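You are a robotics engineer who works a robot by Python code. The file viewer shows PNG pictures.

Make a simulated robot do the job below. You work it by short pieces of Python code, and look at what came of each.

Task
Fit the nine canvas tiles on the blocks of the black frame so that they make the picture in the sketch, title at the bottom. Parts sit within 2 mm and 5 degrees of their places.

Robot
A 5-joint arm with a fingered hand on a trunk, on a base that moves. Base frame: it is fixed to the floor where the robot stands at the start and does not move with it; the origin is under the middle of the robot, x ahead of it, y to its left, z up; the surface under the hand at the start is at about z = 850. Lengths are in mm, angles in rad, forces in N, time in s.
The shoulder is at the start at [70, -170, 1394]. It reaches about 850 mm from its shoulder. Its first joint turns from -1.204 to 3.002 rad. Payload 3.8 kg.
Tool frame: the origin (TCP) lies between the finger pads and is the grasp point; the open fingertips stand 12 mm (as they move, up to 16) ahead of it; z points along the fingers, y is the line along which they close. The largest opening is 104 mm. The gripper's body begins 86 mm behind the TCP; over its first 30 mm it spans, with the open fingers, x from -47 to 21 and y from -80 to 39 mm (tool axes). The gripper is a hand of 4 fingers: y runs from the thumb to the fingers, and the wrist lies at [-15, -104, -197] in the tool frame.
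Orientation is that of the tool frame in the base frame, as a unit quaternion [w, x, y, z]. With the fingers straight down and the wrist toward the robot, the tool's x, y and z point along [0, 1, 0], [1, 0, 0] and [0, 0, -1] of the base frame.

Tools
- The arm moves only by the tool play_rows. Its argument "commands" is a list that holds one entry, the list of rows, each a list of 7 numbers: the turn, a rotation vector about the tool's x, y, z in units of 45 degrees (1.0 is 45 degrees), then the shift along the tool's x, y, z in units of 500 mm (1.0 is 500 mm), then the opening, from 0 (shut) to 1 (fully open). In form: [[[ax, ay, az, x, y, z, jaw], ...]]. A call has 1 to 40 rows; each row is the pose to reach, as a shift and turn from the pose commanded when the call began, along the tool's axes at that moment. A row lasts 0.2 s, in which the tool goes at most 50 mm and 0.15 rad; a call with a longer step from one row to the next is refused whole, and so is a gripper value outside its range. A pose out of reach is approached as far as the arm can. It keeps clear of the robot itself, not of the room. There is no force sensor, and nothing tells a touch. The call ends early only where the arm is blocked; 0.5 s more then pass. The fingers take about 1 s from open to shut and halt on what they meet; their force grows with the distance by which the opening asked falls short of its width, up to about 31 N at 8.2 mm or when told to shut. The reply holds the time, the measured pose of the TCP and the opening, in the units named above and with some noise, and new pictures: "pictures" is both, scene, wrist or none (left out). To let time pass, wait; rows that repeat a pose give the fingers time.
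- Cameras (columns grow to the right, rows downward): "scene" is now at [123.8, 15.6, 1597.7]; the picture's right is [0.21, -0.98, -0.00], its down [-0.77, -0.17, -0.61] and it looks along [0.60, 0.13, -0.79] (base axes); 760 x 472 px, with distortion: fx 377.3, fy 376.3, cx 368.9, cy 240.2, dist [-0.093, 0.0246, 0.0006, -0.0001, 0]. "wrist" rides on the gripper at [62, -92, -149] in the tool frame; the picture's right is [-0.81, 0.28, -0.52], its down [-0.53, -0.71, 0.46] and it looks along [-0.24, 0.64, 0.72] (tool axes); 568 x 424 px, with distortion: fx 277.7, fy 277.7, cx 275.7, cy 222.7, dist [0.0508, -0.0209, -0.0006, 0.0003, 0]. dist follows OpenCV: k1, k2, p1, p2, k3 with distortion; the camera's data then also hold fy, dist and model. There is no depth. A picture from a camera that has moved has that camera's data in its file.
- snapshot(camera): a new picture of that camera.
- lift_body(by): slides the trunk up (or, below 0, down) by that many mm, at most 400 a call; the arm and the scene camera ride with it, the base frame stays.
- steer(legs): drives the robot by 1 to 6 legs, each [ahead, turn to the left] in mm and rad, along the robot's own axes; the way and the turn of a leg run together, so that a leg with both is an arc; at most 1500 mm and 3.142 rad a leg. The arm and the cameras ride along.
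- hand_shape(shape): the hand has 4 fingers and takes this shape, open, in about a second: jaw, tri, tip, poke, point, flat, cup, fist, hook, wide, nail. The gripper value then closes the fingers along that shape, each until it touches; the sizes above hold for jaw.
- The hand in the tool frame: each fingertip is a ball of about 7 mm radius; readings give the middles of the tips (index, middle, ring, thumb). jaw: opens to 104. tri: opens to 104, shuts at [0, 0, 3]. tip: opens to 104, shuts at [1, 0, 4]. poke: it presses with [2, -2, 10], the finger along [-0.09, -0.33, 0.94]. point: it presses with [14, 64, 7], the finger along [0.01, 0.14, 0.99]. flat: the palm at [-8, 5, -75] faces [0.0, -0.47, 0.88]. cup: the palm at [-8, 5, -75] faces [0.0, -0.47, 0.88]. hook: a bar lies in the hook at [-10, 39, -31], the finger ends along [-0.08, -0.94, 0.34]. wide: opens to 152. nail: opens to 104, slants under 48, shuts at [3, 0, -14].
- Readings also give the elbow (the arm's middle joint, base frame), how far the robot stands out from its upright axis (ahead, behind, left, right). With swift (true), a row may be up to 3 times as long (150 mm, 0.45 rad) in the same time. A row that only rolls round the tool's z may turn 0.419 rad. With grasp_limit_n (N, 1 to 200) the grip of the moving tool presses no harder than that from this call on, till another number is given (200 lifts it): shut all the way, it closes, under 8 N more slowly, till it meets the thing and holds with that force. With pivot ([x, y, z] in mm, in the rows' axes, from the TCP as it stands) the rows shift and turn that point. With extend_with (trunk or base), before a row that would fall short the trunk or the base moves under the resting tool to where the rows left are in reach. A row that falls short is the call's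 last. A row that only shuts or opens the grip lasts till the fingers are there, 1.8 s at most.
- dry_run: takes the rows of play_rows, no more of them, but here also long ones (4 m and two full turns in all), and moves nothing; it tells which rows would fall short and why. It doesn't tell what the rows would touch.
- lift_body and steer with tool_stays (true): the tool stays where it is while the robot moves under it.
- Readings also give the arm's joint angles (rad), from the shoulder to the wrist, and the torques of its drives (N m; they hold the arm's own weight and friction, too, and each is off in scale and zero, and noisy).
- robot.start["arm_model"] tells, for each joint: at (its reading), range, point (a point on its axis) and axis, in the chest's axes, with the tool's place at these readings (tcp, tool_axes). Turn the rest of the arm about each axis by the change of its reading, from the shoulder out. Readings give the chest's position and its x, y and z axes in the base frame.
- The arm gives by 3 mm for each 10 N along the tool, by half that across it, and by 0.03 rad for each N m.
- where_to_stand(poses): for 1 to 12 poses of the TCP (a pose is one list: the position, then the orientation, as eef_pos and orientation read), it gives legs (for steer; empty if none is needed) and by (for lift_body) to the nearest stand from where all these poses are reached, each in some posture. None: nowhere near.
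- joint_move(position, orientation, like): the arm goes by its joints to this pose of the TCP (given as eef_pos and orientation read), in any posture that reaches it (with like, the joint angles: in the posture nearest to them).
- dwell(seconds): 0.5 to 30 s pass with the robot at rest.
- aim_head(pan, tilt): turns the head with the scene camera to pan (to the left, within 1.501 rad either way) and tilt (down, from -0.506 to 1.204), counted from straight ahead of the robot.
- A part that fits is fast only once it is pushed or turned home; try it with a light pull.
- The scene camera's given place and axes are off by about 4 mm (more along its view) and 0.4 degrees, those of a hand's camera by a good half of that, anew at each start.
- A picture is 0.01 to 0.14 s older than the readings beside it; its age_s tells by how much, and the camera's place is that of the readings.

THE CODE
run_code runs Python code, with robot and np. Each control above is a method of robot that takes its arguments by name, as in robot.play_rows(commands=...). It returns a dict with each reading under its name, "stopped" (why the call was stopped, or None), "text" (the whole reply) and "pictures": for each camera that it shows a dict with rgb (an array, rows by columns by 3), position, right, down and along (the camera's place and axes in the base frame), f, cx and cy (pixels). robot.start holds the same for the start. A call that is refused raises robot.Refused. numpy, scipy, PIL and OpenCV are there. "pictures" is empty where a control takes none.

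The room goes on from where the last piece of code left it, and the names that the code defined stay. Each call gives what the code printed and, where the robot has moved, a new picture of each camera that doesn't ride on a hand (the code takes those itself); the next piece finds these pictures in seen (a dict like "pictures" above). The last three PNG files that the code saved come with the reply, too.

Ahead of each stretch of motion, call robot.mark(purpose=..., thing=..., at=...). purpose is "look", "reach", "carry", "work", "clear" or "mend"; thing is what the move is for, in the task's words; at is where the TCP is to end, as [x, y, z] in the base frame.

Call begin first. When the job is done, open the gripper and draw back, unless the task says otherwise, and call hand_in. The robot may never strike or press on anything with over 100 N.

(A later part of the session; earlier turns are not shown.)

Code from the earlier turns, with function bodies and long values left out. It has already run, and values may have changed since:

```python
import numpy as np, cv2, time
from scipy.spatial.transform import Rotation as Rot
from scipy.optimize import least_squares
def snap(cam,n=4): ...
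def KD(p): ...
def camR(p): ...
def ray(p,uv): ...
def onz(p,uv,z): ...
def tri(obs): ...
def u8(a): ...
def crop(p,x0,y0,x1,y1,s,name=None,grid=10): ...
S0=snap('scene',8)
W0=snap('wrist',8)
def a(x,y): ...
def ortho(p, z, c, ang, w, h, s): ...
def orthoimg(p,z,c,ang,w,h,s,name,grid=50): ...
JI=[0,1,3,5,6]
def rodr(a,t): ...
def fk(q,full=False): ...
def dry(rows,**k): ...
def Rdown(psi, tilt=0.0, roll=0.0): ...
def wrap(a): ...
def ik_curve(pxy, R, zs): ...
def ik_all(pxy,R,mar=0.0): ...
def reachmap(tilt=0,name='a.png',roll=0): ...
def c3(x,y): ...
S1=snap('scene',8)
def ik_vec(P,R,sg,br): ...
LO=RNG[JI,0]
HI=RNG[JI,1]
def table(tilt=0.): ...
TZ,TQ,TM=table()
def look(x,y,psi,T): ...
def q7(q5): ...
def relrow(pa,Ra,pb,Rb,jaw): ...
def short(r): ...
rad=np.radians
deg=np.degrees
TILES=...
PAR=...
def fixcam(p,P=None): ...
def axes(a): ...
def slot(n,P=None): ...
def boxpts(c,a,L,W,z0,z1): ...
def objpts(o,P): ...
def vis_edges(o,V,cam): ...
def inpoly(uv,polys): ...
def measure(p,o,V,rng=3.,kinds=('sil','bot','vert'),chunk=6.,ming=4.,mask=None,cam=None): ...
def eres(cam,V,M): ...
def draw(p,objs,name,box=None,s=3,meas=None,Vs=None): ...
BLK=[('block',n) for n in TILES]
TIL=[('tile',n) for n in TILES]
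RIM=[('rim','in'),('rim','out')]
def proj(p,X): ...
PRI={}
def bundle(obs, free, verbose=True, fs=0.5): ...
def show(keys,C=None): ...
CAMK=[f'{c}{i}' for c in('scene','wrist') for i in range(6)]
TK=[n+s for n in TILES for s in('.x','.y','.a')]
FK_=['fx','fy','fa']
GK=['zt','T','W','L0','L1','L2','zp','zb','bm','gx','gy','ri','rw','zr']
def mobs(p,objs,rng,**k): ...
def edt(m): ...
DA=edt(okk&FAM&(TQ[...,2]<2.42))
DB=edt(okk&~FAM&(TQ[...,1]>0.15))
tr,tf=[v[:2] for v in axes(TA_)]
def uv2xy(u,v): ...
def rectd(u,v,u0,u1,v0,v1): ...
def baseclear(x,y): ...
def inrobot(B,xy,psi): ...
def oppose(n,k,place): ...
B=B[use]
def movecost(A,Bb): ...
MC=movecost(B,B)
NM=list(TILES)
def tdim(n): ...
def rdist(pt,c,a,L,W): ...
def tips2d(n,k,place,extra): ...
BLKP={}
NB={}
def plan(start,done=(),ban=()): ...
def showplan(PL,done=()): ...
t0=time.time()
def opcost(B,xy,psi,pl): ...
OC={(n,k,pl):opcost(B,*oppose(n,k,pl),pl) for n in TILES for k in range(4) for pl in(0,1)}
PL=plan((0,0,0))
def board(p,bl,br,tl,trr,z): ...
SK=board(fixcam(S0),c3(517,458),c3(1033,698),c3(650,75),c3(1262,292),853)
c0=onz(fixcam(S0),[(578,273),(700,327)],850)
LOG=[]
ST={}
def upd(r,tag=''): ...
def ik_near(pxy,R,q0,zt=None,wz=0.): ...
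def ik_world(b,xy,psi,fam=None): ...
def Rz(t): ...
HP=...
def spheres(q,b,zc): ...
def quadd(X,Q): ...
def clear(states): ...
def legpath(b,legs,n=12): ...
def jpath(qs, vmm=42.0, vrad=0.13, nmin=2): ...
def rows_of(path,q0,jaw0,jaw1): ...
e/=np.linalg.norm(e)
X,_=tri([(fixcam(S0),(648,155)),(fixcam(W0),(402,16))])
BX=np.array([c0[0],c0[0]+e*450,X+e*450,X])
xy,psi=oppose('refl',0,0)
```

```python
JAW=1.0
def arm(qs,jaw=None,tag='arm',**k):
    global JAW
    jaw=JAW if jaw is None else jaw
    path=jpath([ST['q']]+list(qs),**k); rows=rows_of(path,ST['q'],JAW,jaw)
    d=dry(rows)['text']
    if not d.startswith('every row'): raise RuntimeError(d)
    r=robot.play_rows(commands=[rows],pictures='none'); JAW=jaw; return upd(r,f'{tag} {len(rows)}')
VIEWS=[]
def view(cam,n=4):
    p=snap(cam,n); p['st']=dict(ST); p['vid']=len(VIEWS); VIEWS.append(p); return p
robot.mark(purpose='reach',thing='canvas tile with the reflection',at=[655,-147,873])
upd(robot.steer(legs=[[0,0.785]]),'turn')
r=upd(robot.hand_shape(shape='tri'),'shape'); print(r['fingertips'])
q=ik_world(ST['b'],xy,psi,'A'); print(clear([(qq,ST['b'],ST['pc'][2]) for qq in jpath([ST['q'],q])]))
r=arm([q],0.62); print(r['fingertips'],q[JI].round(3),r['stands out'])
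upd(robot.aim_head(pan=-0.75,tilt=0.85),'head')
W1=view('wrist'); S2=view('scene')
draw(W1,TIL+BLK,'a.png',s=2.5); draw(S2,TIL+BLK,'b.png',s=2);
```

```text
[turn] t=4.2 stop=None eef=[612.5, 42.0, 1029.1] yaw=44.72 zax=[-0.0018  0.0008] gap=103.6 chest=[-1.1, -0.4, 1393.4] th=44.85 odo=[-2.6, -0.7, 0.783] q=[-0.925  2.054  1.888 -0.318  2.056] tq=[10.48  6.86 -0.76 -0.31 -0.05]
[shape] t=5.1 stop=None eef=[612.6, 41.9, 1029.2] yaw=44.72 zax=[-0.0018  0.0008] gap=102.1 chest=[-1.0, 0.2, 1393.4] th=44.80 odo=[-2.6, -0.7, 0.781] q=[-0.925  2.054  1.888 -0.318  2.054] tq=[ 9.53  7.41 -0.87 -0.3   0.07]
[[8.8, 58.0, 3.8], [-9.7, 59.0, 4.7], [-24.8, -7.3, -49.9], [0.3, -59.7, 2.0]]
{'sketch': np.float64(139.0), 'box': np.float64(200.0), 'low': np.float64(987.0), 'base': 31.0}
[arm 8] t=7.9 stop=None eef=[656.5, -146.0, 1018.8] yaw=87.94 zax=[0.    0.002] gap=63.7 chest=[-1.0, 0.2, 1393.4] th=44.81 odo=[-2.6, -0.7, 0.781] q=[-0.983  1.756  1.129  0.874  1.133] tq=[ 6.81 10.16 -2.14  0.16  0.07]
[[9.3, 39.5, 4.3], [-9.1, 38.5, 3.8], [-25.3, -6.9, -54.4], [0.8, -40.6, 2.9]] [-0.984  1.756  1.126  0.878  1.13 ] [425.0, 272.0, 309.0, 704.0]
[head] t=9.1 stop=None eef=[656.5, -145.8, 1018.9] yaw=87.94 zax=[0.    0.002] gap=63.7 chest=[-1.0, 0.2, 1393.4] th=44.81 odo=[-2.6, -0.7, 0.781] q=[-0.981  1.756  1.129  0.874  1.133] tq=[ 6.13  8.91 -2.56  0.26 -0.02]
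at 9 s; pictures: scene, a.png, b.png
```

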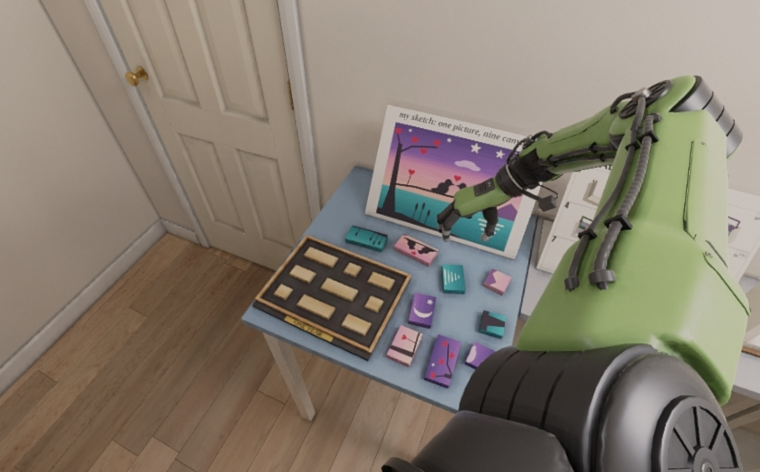

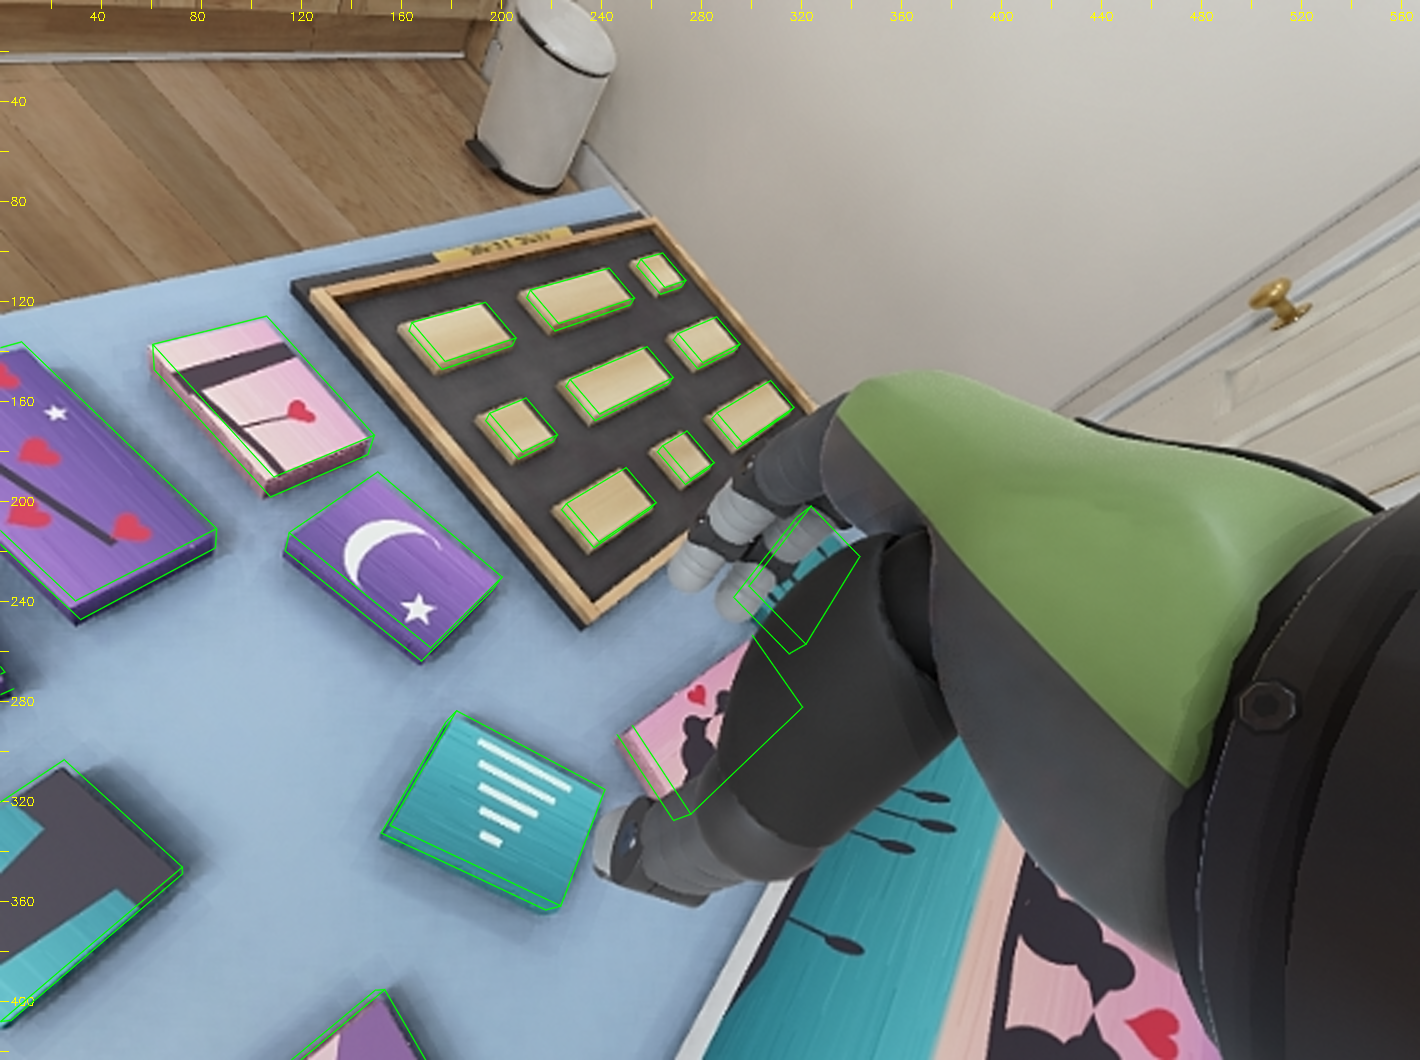

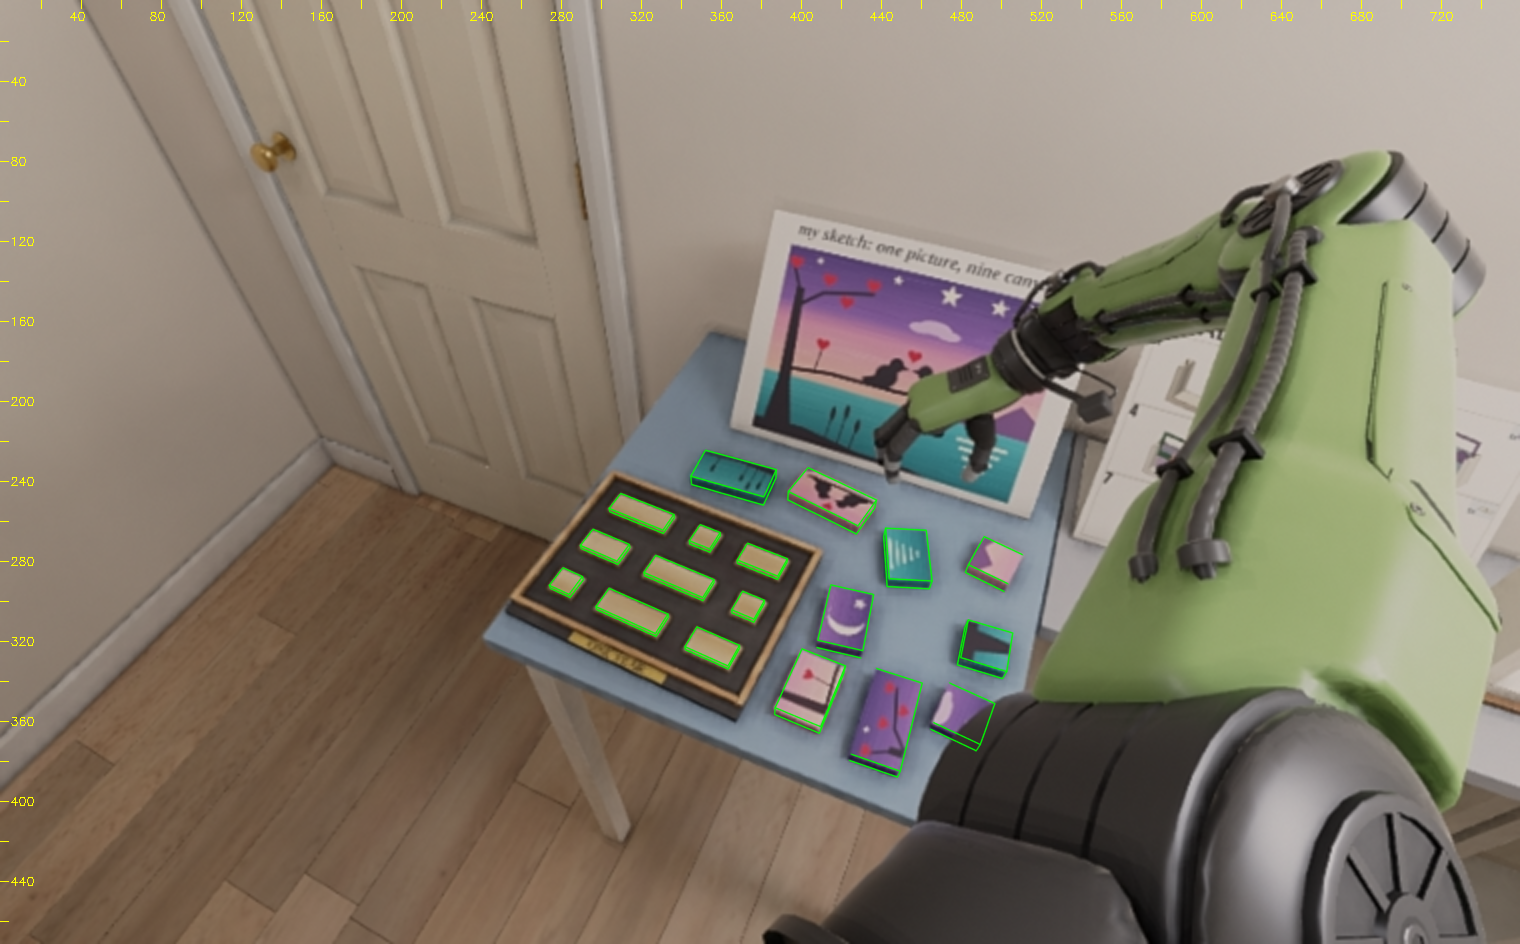

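```python
def pmask(shape,polys):
    m=np.zeros(shape[:2],np.uint8)
    for pl in polys: cv2.fillPoly(m,[np.array(pl,np.int32)],1)
    return m.astype(bool)
HAND=[(568,195),(430,162),(370,143),(338,148),(292,180),(262,222),(266,242),(284,250),(296,256),(282,295),(276,312),(240,316),(232,340),(236,358),(280,368),(335,348),(385,300),(420,365),(470,395),(480,424),(568,424)]
W1['mask']=pmask(W1['rgb'].shape,[HAND]); S2['mask']=pmask(S2['rgb'].shape,[[(455,410),(466,368),(500,343),(520,335),(560,250),(760,250),(760,472)]])
for p in (S0,S1,W0): p['mask']=None
def mobs(p,objs,rng,**k):
    cam=fixcam(p); out=[]
    for o in objs:
        kk=dict(k)
        if o[0]=='rim' and p['cam']=='scene': kk['kinds']=('sil',)
        out.append((o,measure(p,o,objpts(o,PAR),rng,cam=cam,mask=p.get('mask'),**kk)))
    return out
PRI.update(zp=(861,4),zb=(869,4),zr=(869,4))
for rng,free,fs in [(3,CAMK+TK+FK_,1),(2.5,CAMK+TK+FK_+GK,.7),(1.8,CAMK+TK+FK_+GK,.5),(1.5,CAMK+TK+FK_+GK,.5)]:
    obs=[(p,mobs(p,BLK+TIL+(RIM if p is not W0 else []),rng),1 if p['cam']=='wrist' else .6) for p in(S0,S1,S2,W0,W1)]
    C=bundle(obs,free,fs=fs)
show(GK+FK_,C); show(CAMK,C); show(TK)
crop(W1,110,70,340,260,6,'a.png'); draw(W1,BLK+TIL+RIM,'b.png',(110,70,340,260),6,[M for o,M in obs[4][1]]); draw(W1,TIL,'c.png',(0,110,300,424),4,[M for o,M in obs[4][1]]);
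```

```text
n 1179 rms 1.12
n 1201 rms 0.7
n 1205 rms 0.44
n 1200 rms 0.42
zt=850.59±1.4, T=17.13±0.27, W=50.48±0.15, L0=49.91±0.19, L1=75.42±0.22, L2=100.57±0.38, zp=863.48±1.4, zb=868.84±1.4, bm=10.97±0.24, gx=14.78±0.32, gy=14.26±0.21, ri=13.33±0.3, rw=10.08±0.51, zr=865.38±1.4, fx=620.59±0.52, fy=136.28±0.4, fa=-23.91±0.0016
scene0=1.35±1.3, scene1=-3.36±1.6, scene2=1.37±0.93, scene3=0.11±0.0018, scene4=-0.24±0.0014, scene5=-0.25±0.00085, wrist0=-1.16±0.96, wrist1=0.64±0.76, wrist2=-1.77±0.83, wrist3=-0.16±0.0013, wrist4=0.29±0.0015, wrist5=-0.14±0.0013
hearts.x=449.53, hearts.y=-104.80, hearts.a=70.48, cloud.x=455.42, cloud.y=-185.45, cloud.a=-118.01, moon.x=568.46, moon.y=-68.19, moon.a=-103.05, trunk.x=480.27, trunk.y=-25.82, trunk.a=66.76, birds.x=748.20, birds.y=-60.01, birds.a=148.55, mount.x=653.54, mount.y=-254.10, mount.a=-121.14, root.x=535.27, root.y=-222.73, root.a=-108.21, reeds.x=782.86, reeds.y=68.02, reeds.a=161.56, refl.x=658.87, refl.y=-148.02, refl.a=87.90
at 9 s; pictures: a.png, b.png, c.png
```

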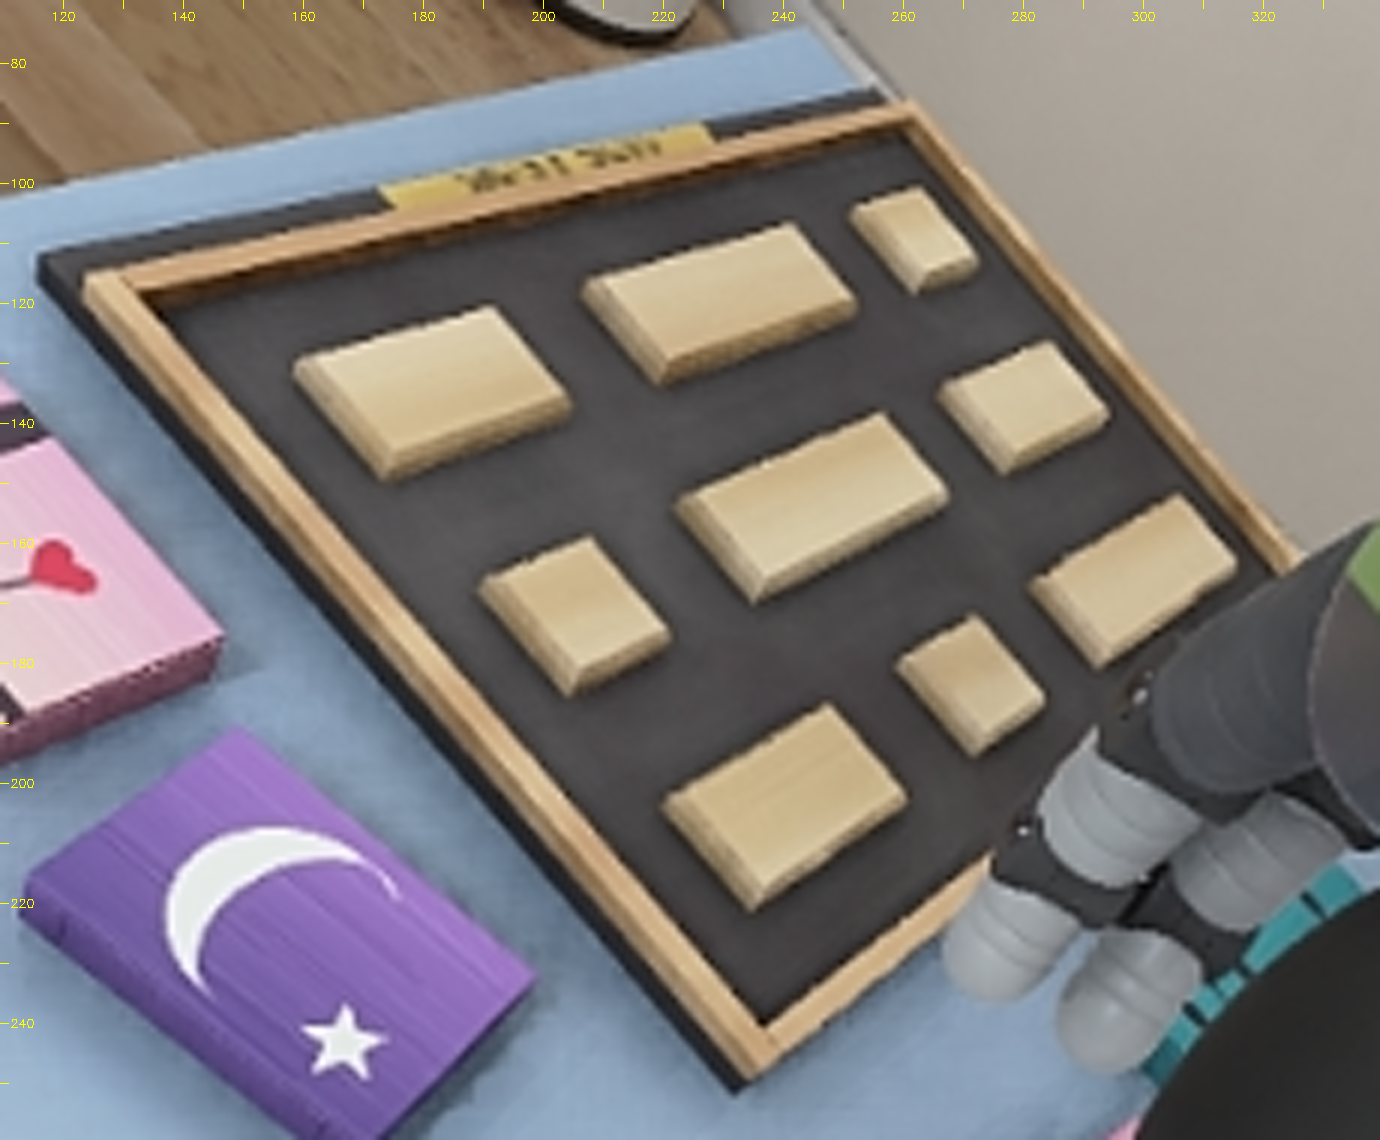

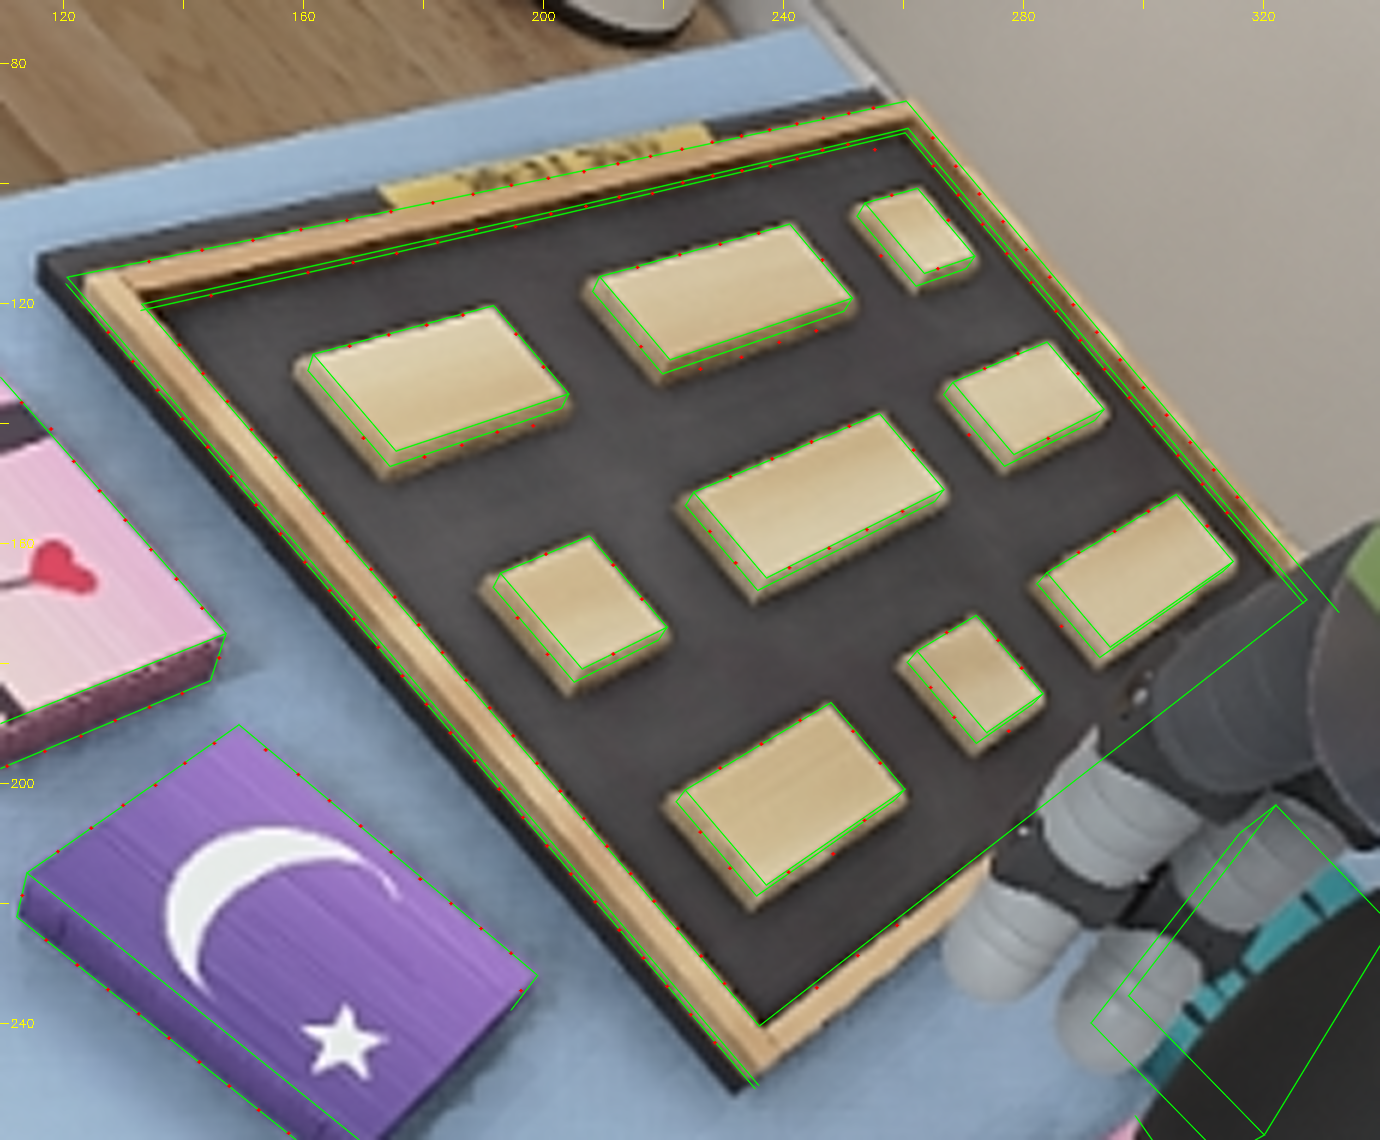

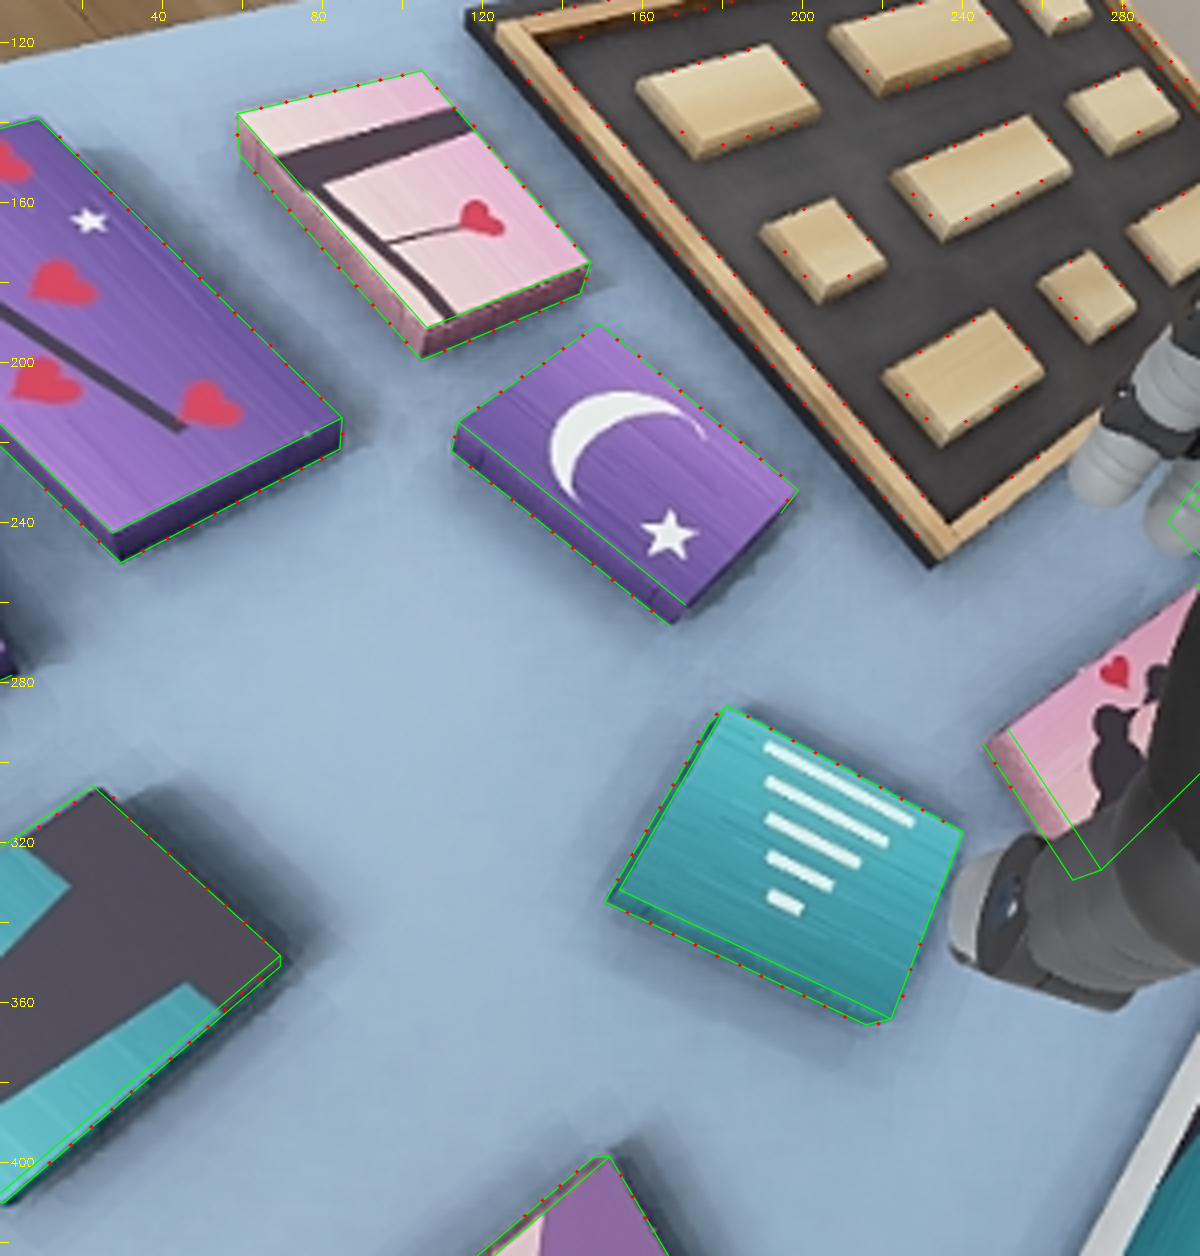

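```python
_obj0=objpts
def objpts(o,P):
    if o[0]=='block':
        n=o[1]; c=slot(n,P); L=P['L%d'%TILES[n][0]]
        return np.vstack([boxpts(c,P['fa'],L-2*P['bm'],P['W']-2*P['bm'],P['zp'],P['zb'])[:4],boxpts(c,P['fa'],L-2*P['bm2'],P['W']-2*P['bm2'],P['zp'],P['zb'])[4:]])
    if o[0]=='held':
        n=o[1]; V=boxpts((0,0),0,P['L%d'%TILES[n][0]],P['W'],-P['T'],0)
        return V@(Rot.from_rotvec([P['h3'],P['h4'],P['h5']]).as_matrix()@HELD['R']).T+HELD['p']+[P['h0'],P['h1'],P['h2']]
    return _obj0(o,P)
def vis_edges(o,V,cam):
    E=[]; c=V.mean(0); vis=[]
    for i in range(4):
        j=(i+1)%4; m=(V[i]+V[j]+V[i+4]+V[j+4])/4; nrm=np.cross(V[j]-V[i],V[i]-V[i+4]); nrm/=np.linalg.norm(nrm)*np.sign(nrm@(m-c)); d=cam-m; s=nrm@d/np.linalg.norm(d)
        if o==('rim','in'): s=-s
        vis.append(s)
    for i in range(4):
        j=(i+1)%4
        if vis[i]<-0.01: E.append((i,j,'sil'))
        elif vis[i]>0.06: E.append((i,j,'crease')); E.append((i+4,j+4,'bot'))
    if o[0]!='rim':
      for i in range(4):
        if vis[i]*vis[i-1]<0 and min(abs(vis[i]),abs(vis[i-1]))>.05: E.append((i,i+4,'vert'))
    return E
PAR.update(bm=11.,bm2=8.5,zp=861.,zb=869.,zr=868.,rw=7.,ri=14.5); PRI['bm2']=(9,3); GK=GK+['bm2']
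PRI.update(zp=(861,3),zb=(869,3),zr=(869,3))
def mobs(p,objs,rng,**k):
    cam=fixcam(p); out=[]
    for o in objs:
        kk=dict(k); r_=rng
        if o[0]=='rim': kk['kinds']=('sil',) if p['cam']=='scene' else ('sil','bot','crease'); r_=min(rng,1.5)
        if o[0]=='block' and p['cam']=='wrist': kk['kinds']=('sil','bot','crease'); r_=min(rng,1.5) if k.get('tight',True) else rng
        kk.pop('tight',None)
        out.append((o,measure(p,o,objpts(o,PAR),r_,cam=cam,mask=p.get('mask'),**kk)))
    return out
for rng,free,fs in [(2,CAMK+TK+FK_+GK,.7),(1.5,CAMK+TK+FK_+GK,.5),(1.2,CAMK+TK+FK_+GK,.4)]:
    obs=[(p,mobs(p,BLK+TIL+(RIM if p is not W0 else []),rng),1 if p['cam']=='wrist' else .5) for p in(S0,S1,S2,W0,W1)]
    C=bundle(obs,free,fs=fs)
show(GK+FK_,C); show(CAMK,C); show(TK)
draw(W1,BLK+TIL+RIM,'b.png',(110,70,340,260),6,[M for o,M in obs[4][1]]); crop(W1,180,150,270,230,14,'a.png');
for p in (W0,W1):
    st=p.get('st',LOG[0][1]); o=st['orientation']; Re=Rot.from_quat([o[1],o[2],o[3],o[0]]).as_matrix(); print(Re.T@(p['position']-st['eef_pos']), (camR(p)@Re).round(4))
cam=fixcam(W1); print(proj(cam,ST['pe']+np.array(ST['fingertips'])@ST['Re'].T))
```

```text
n 1291 rms 0.45
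n 1292 rms 0.36
n 1229 rms 0.3
zt=851.11±1.3, T=17.10±0.28, W=50.40±0.15, L0=49.96±0.19, L1=75.16±0.22, L2=100.71±0.36, zp=860.98±1.2, zb=868.35±1.2, bm=10.78±0.13, gx=15.16±0.28, gy=14.41±0.2, ri=14.52±0.18, rw=6.80±0.16, zr=867.98±1.2, bm2=9.12±0.21, fx=620.52±0.56, fy=136.18±0.44, fa=-24.00±0.0018
scene0=1.94±1.5, scene1=-3.35±1.8, scene2=1.23±0.97, scene3=0.10±0.0021, scene4=-0.25±0.0017, scene5=-0.22±0.0009, wrist0=0.32±0.94, wrist1=-0.03±0.72, wrist2=-1.19±0.78, wrist3=-0.27±0.0013, wrist4=0.03±0.0015, wrist5=-0.09±0.0014
hearts.x=449.37, hearts.y=-104.75, hearts.a=70.41, cloud.x=455.16, cloud.y=-185.41, cloud.a=-117.42, moon.x=568.08, moon.y=-68.32, moon.a=-103.05, trunk.x=480.16, trunk.y=-26.02, trunk.a=66.74, birds.x=747.63, birds.y=-60.07, birds.a=148.51, mount.x=653.17, mount.y=-254.06, mount.a=-121.96, root.x=535.15, root.y=-222.61, root.a=-108.07, reeds.x=782.15, reeds.y=67.33, reeds.a=161.48, refl.x=658.53, refl.y=-148.03, refl.a=87.87
[  61.8  -94.6 -149.8] [[-0.8102  0.2752 -0.5175]
 [-0.5333 -0.7125  0.4559]
 [-0.2433  0.6454  0.7241]]
[  63.22334771  -92.03623822 -149.48203624] [[-0.8104  0.276  -0.5168]
 [-0.533  -0.7136  0.4546]
 [-0.2433  0.6439  0.7254]]
[[275.83396575 227.74009623]
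 [295.13439824 241.02371799]
 [362.71628606 278.05776865]
 [250.46162254 336.26335912]]
at 9 s; pictures: b.png, a.png
```

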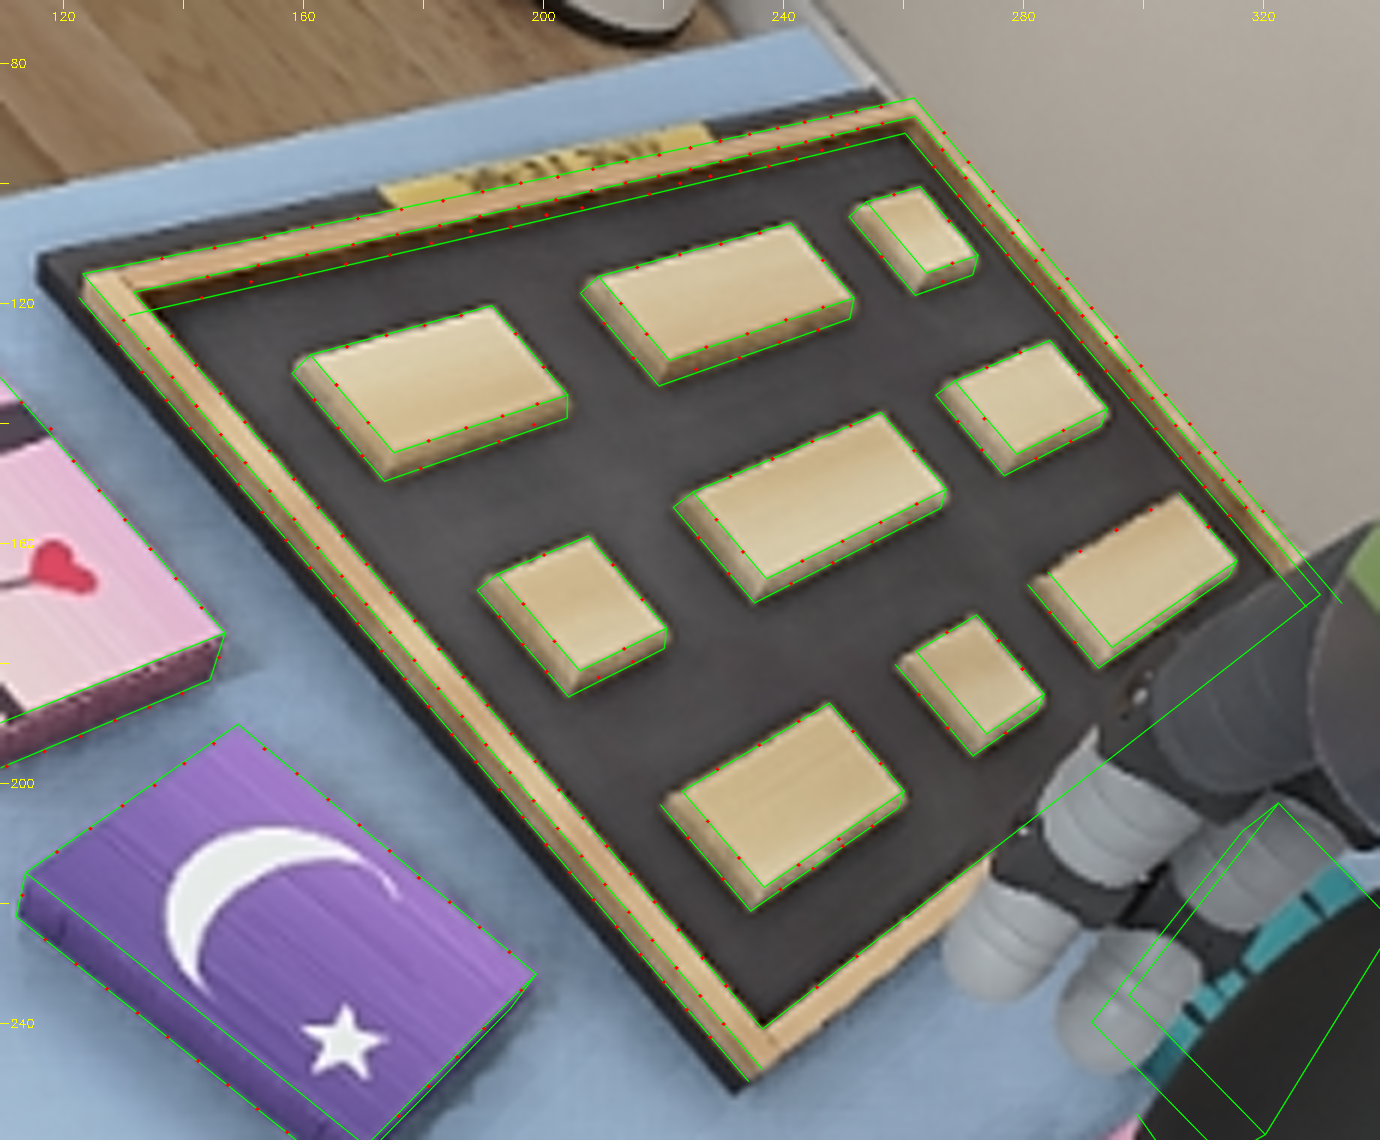

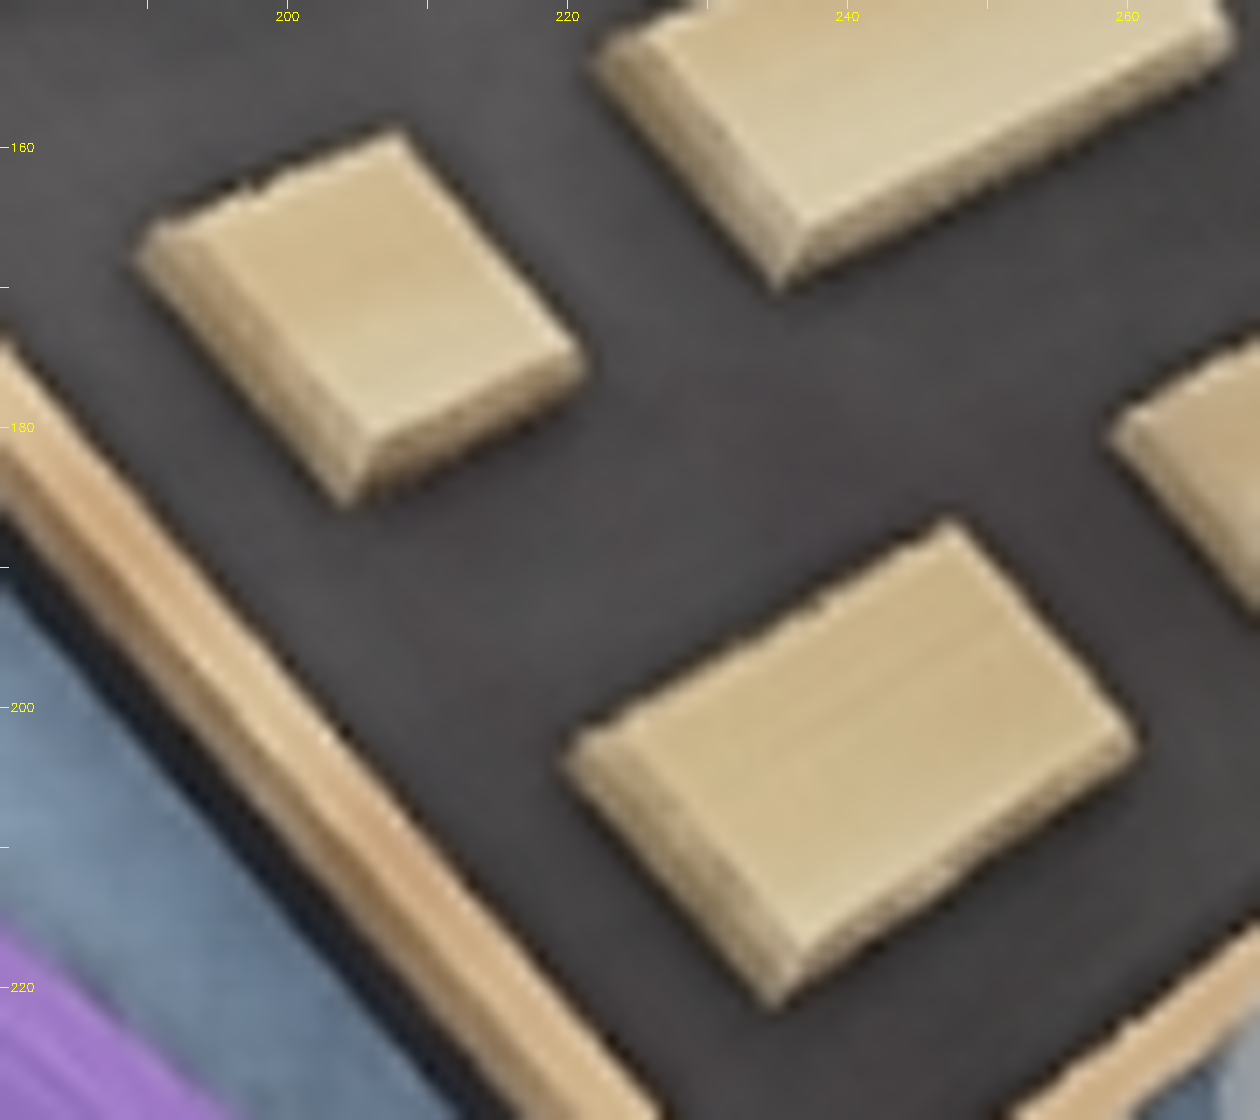

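```python
MC_=np.array([[-0.8103,0.2756,-0.5171],[-0.5331,-0.7130,0.4553],[-0.2433,0.6447,0.7247]]); U_,_,V_=np.linalg.svd(MC_); MC_=U_@V_; OC_=np.array([62.,-92.4,-149.4])
def hand(p):
    R=camR(p).T@MC_; return p['position']-R@OC_,R
def yawof(R): return np.arctan2(R[1,1],R[0,1])
def model_pose(q=None):
    p,R=fk(ST['q'] if q is None else q); return ST['pc']+ST['Rc']@p,ST['Rc']@R
def solve_to(p,pt,Rt,wz=0.):
    # joints that take the hand, as the wrist view p places it, to xy of pt and orientation Rt
    ph,Rh=hand(p); pm,Rm=model_pose(); pw=pt-ph+pm; Rw=Rt@Rh.T@Rm
    pl=ST['Rc'].T@(pw-ST['pc']); q,e=ik_near(pl[:2],ST['Rc'].T@Rw,ST['q'],pl[2],wz)
    return q,e,ph[2]+model_pose(q)[0][2]-pm[2]
def lift(d,tag='lift'): return upd(robot.lift_body(by=float(d)),tag)
def rep(p):
    ph,Rh=hand(p); pm,Rm=model_pose(); print('hand',ph.round(2),'yaw',deg(yawof(Rh)).round(2),'tilt',deg(Rh[:2,2]).round(2),'| model-hand',(pm-ph).round(1),'eef-hand',(ST['pe']-ph).round(1))
rep(W1)
xy,psi=oppose('refl',0,0); ztop=PAR['zt']+PAR['T']
q,e,z=solve_to(W1,np.r_[xy,0],Rdown(psi)); print(q-ST['q'],e,z)
arm([q],0.6); lift(ztop+45-z)
W2=view('wrist'); W2['mask']=W1['mask']; rep(W2)
draw(W2,TIL+BLK,'a.png',s=2.5);
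```

```text
hand [ 655.29 -145.56 1018.88] yaw 87.93 tilt [-0.    0.05] | model-hand [-0.  -0.   0.4] eef-hand [ 1.2 -0.2  0. ]
[ 0.00087385  0.00326066  0.         -0.01859462  0.          0.01774219
  0.00407924] 1.6393641999457031e-10 1022.6410113739703
[arm 2] t=9.8 stop=None eef=[659.9, -149.8, 1022.2] yaw=87.94 zax=[0.    0.002] gap=62.2 chest=[-0.9, 0.2, 1393.4] th=44.81 odo=[-2.6, -0.7, 0.781] q=[-0.981  1.759  1.11   0.894  1.134] tq=[ 6.66  9.46 -2.28  0.32  0.05]
[lift] t=11.6 stop=None eef=[658.7, -148.8, 914.8] yaw=87.94 zax=[0.    0.002] gap=62.2 chest=[-0.1, -0.0, 1285.5] th=44.81 odo=[-2.6, -0.7, 0.781] q=[-0.981  1.759  1.11   0.894  1.134] tq=[ 5.99  9.07 -2.21  0.14  0.02]
hand [ 658.24 -148.4   915.06] yaw 88.04 tilt [0.04 0.07] | model-hand [ 1.  -0.4  0.1] eef-hand [ 0.5 -0.4 -0.3]
at 12 s; pictures: scene, a.png
```

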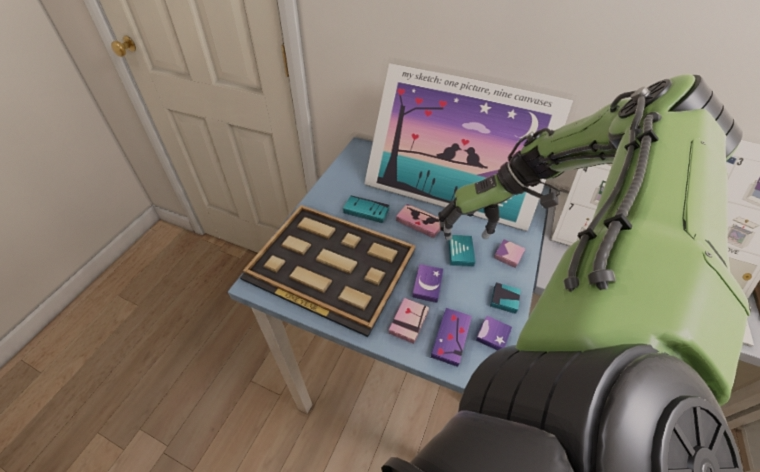

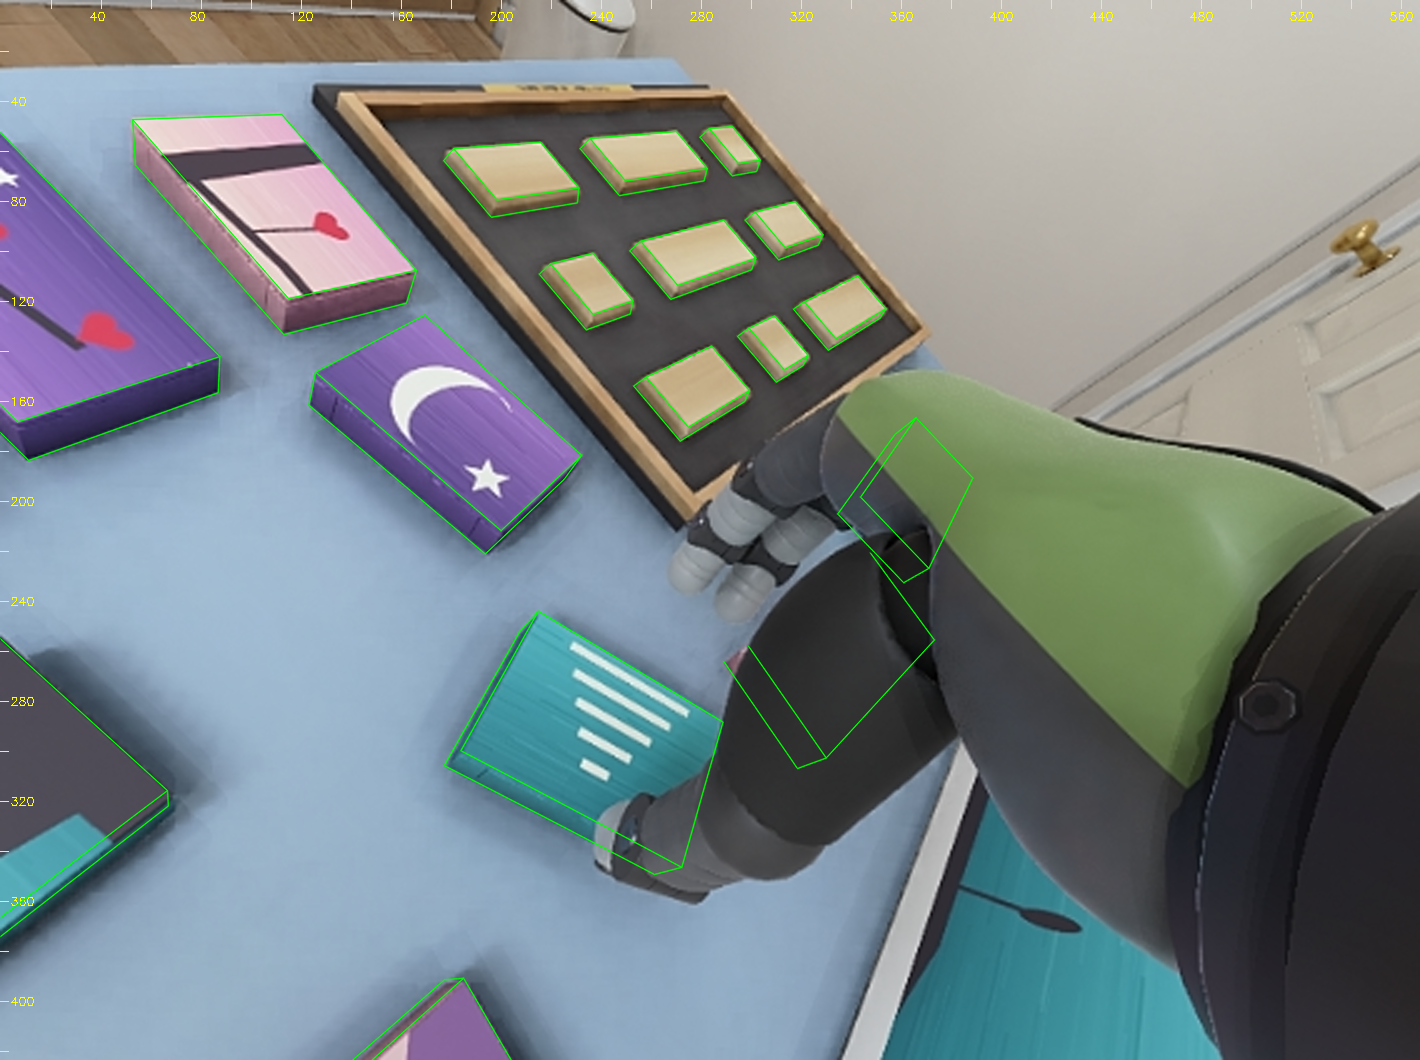

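```python
ALLV=[S0,S1,S2,W0,W1,W2]
for rng,fs in [(1.8,.5),(1.3,.4)]:
    obs=[(p,mobs(p,BLK+TIL+(RIM if p is not W0 else []),rng),1 if p['cam']=='wrist' else .5) for p in ALLV]
    C=bundle(obs,CAMK+TK+FK_+GK,fs=fs)
show(GK+FK_,C); show(CAMK,C); show(['refl.x','refl.y','refl.a'])
ztop=PAR['zt']+PAR['T']; ph,Rh=hand(W2); d=oppose('refl',0,0)[0]-ph[:2]; print(ztop,d)
assert np.linalg.norm(d)<2
want=ztop-1.5-ph[2]; z0=ST['pc'][2]
lift(want); print(want,ST['pc'][2]-z0)
W3=view('wrist'); W3['mask']=W1['mask']; rep(W3); print(ST['fingertips'])
draw(W3,TIL+BLK,'a.png',(120,120,400,400),s=4);
```

```text
n 1838 rms 0.43
n 1803 rms 0.33
zt=851.85±1.2, T=16.91±0.2, W=50.39±0.11, L0=50.09±0.14, L1=75.35±0.16, L2=100.87±0.3, zp=861.70±1.1, zb=869.15±1.1, bm=10.93±0.091, gx=14.71±0.21, gy=14.23±0.15, ri=14.35±0.12, rw=6.84±0.11, zr=868.75±1.1, bm2=9.24±0.14, fx=620.00±0.45, fy=135.72±0.33, fa=-23.95±0.0015
scene0=1.54±1.4, scene1=-4.49±1.7, scene2=1.34±0.96, scene3=0.03±0.002, scene4=-0.22±0.0016, scene5=-0.24±0.00089, wrist0=0.18±0.69, wrist1=-0.90±0.63, wrist2=-0.88±0.77, wrist3=-0.31±0.00088, wrist4=-0.00±0.00085, wrist5=-0.09±0.0011
refl.x=658.39, refl.y=-147.73, refl.a=87.87
868.7593839167163 [0.14951752 0.66836777]
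[lift] t=12.8 stop=None eef=[659.8, -149.0, 865.8] yaw=87.94 zax=[0.    0.002] gap=62.2 chest=[1.3, -0.0, 1235.4] th=44.81 odo=[-2.6, -0.7, 0.781] q=[-0.981  1.759  1.108  0.895  1.136] tq=[ 6.57  8.6  -2.02  0.21  0.05]
-47.79703029324082 -50.09999999999991
hand [ 660.13 -148.55  866.08] yaw 88.02 tilt [-0.01  0.06] | model-hand [ 0.8 -0.7 -0.9] eef-hand [-0.3 -0.4 -0.3]
[[8.9, 37.8, 3.8], [-9.1, 38.5, 3.8], [-25.3, -6.9, -54.4], [-0.4, -39.2, 3.2]]
at 13 s; pictures: scene, a.png
```

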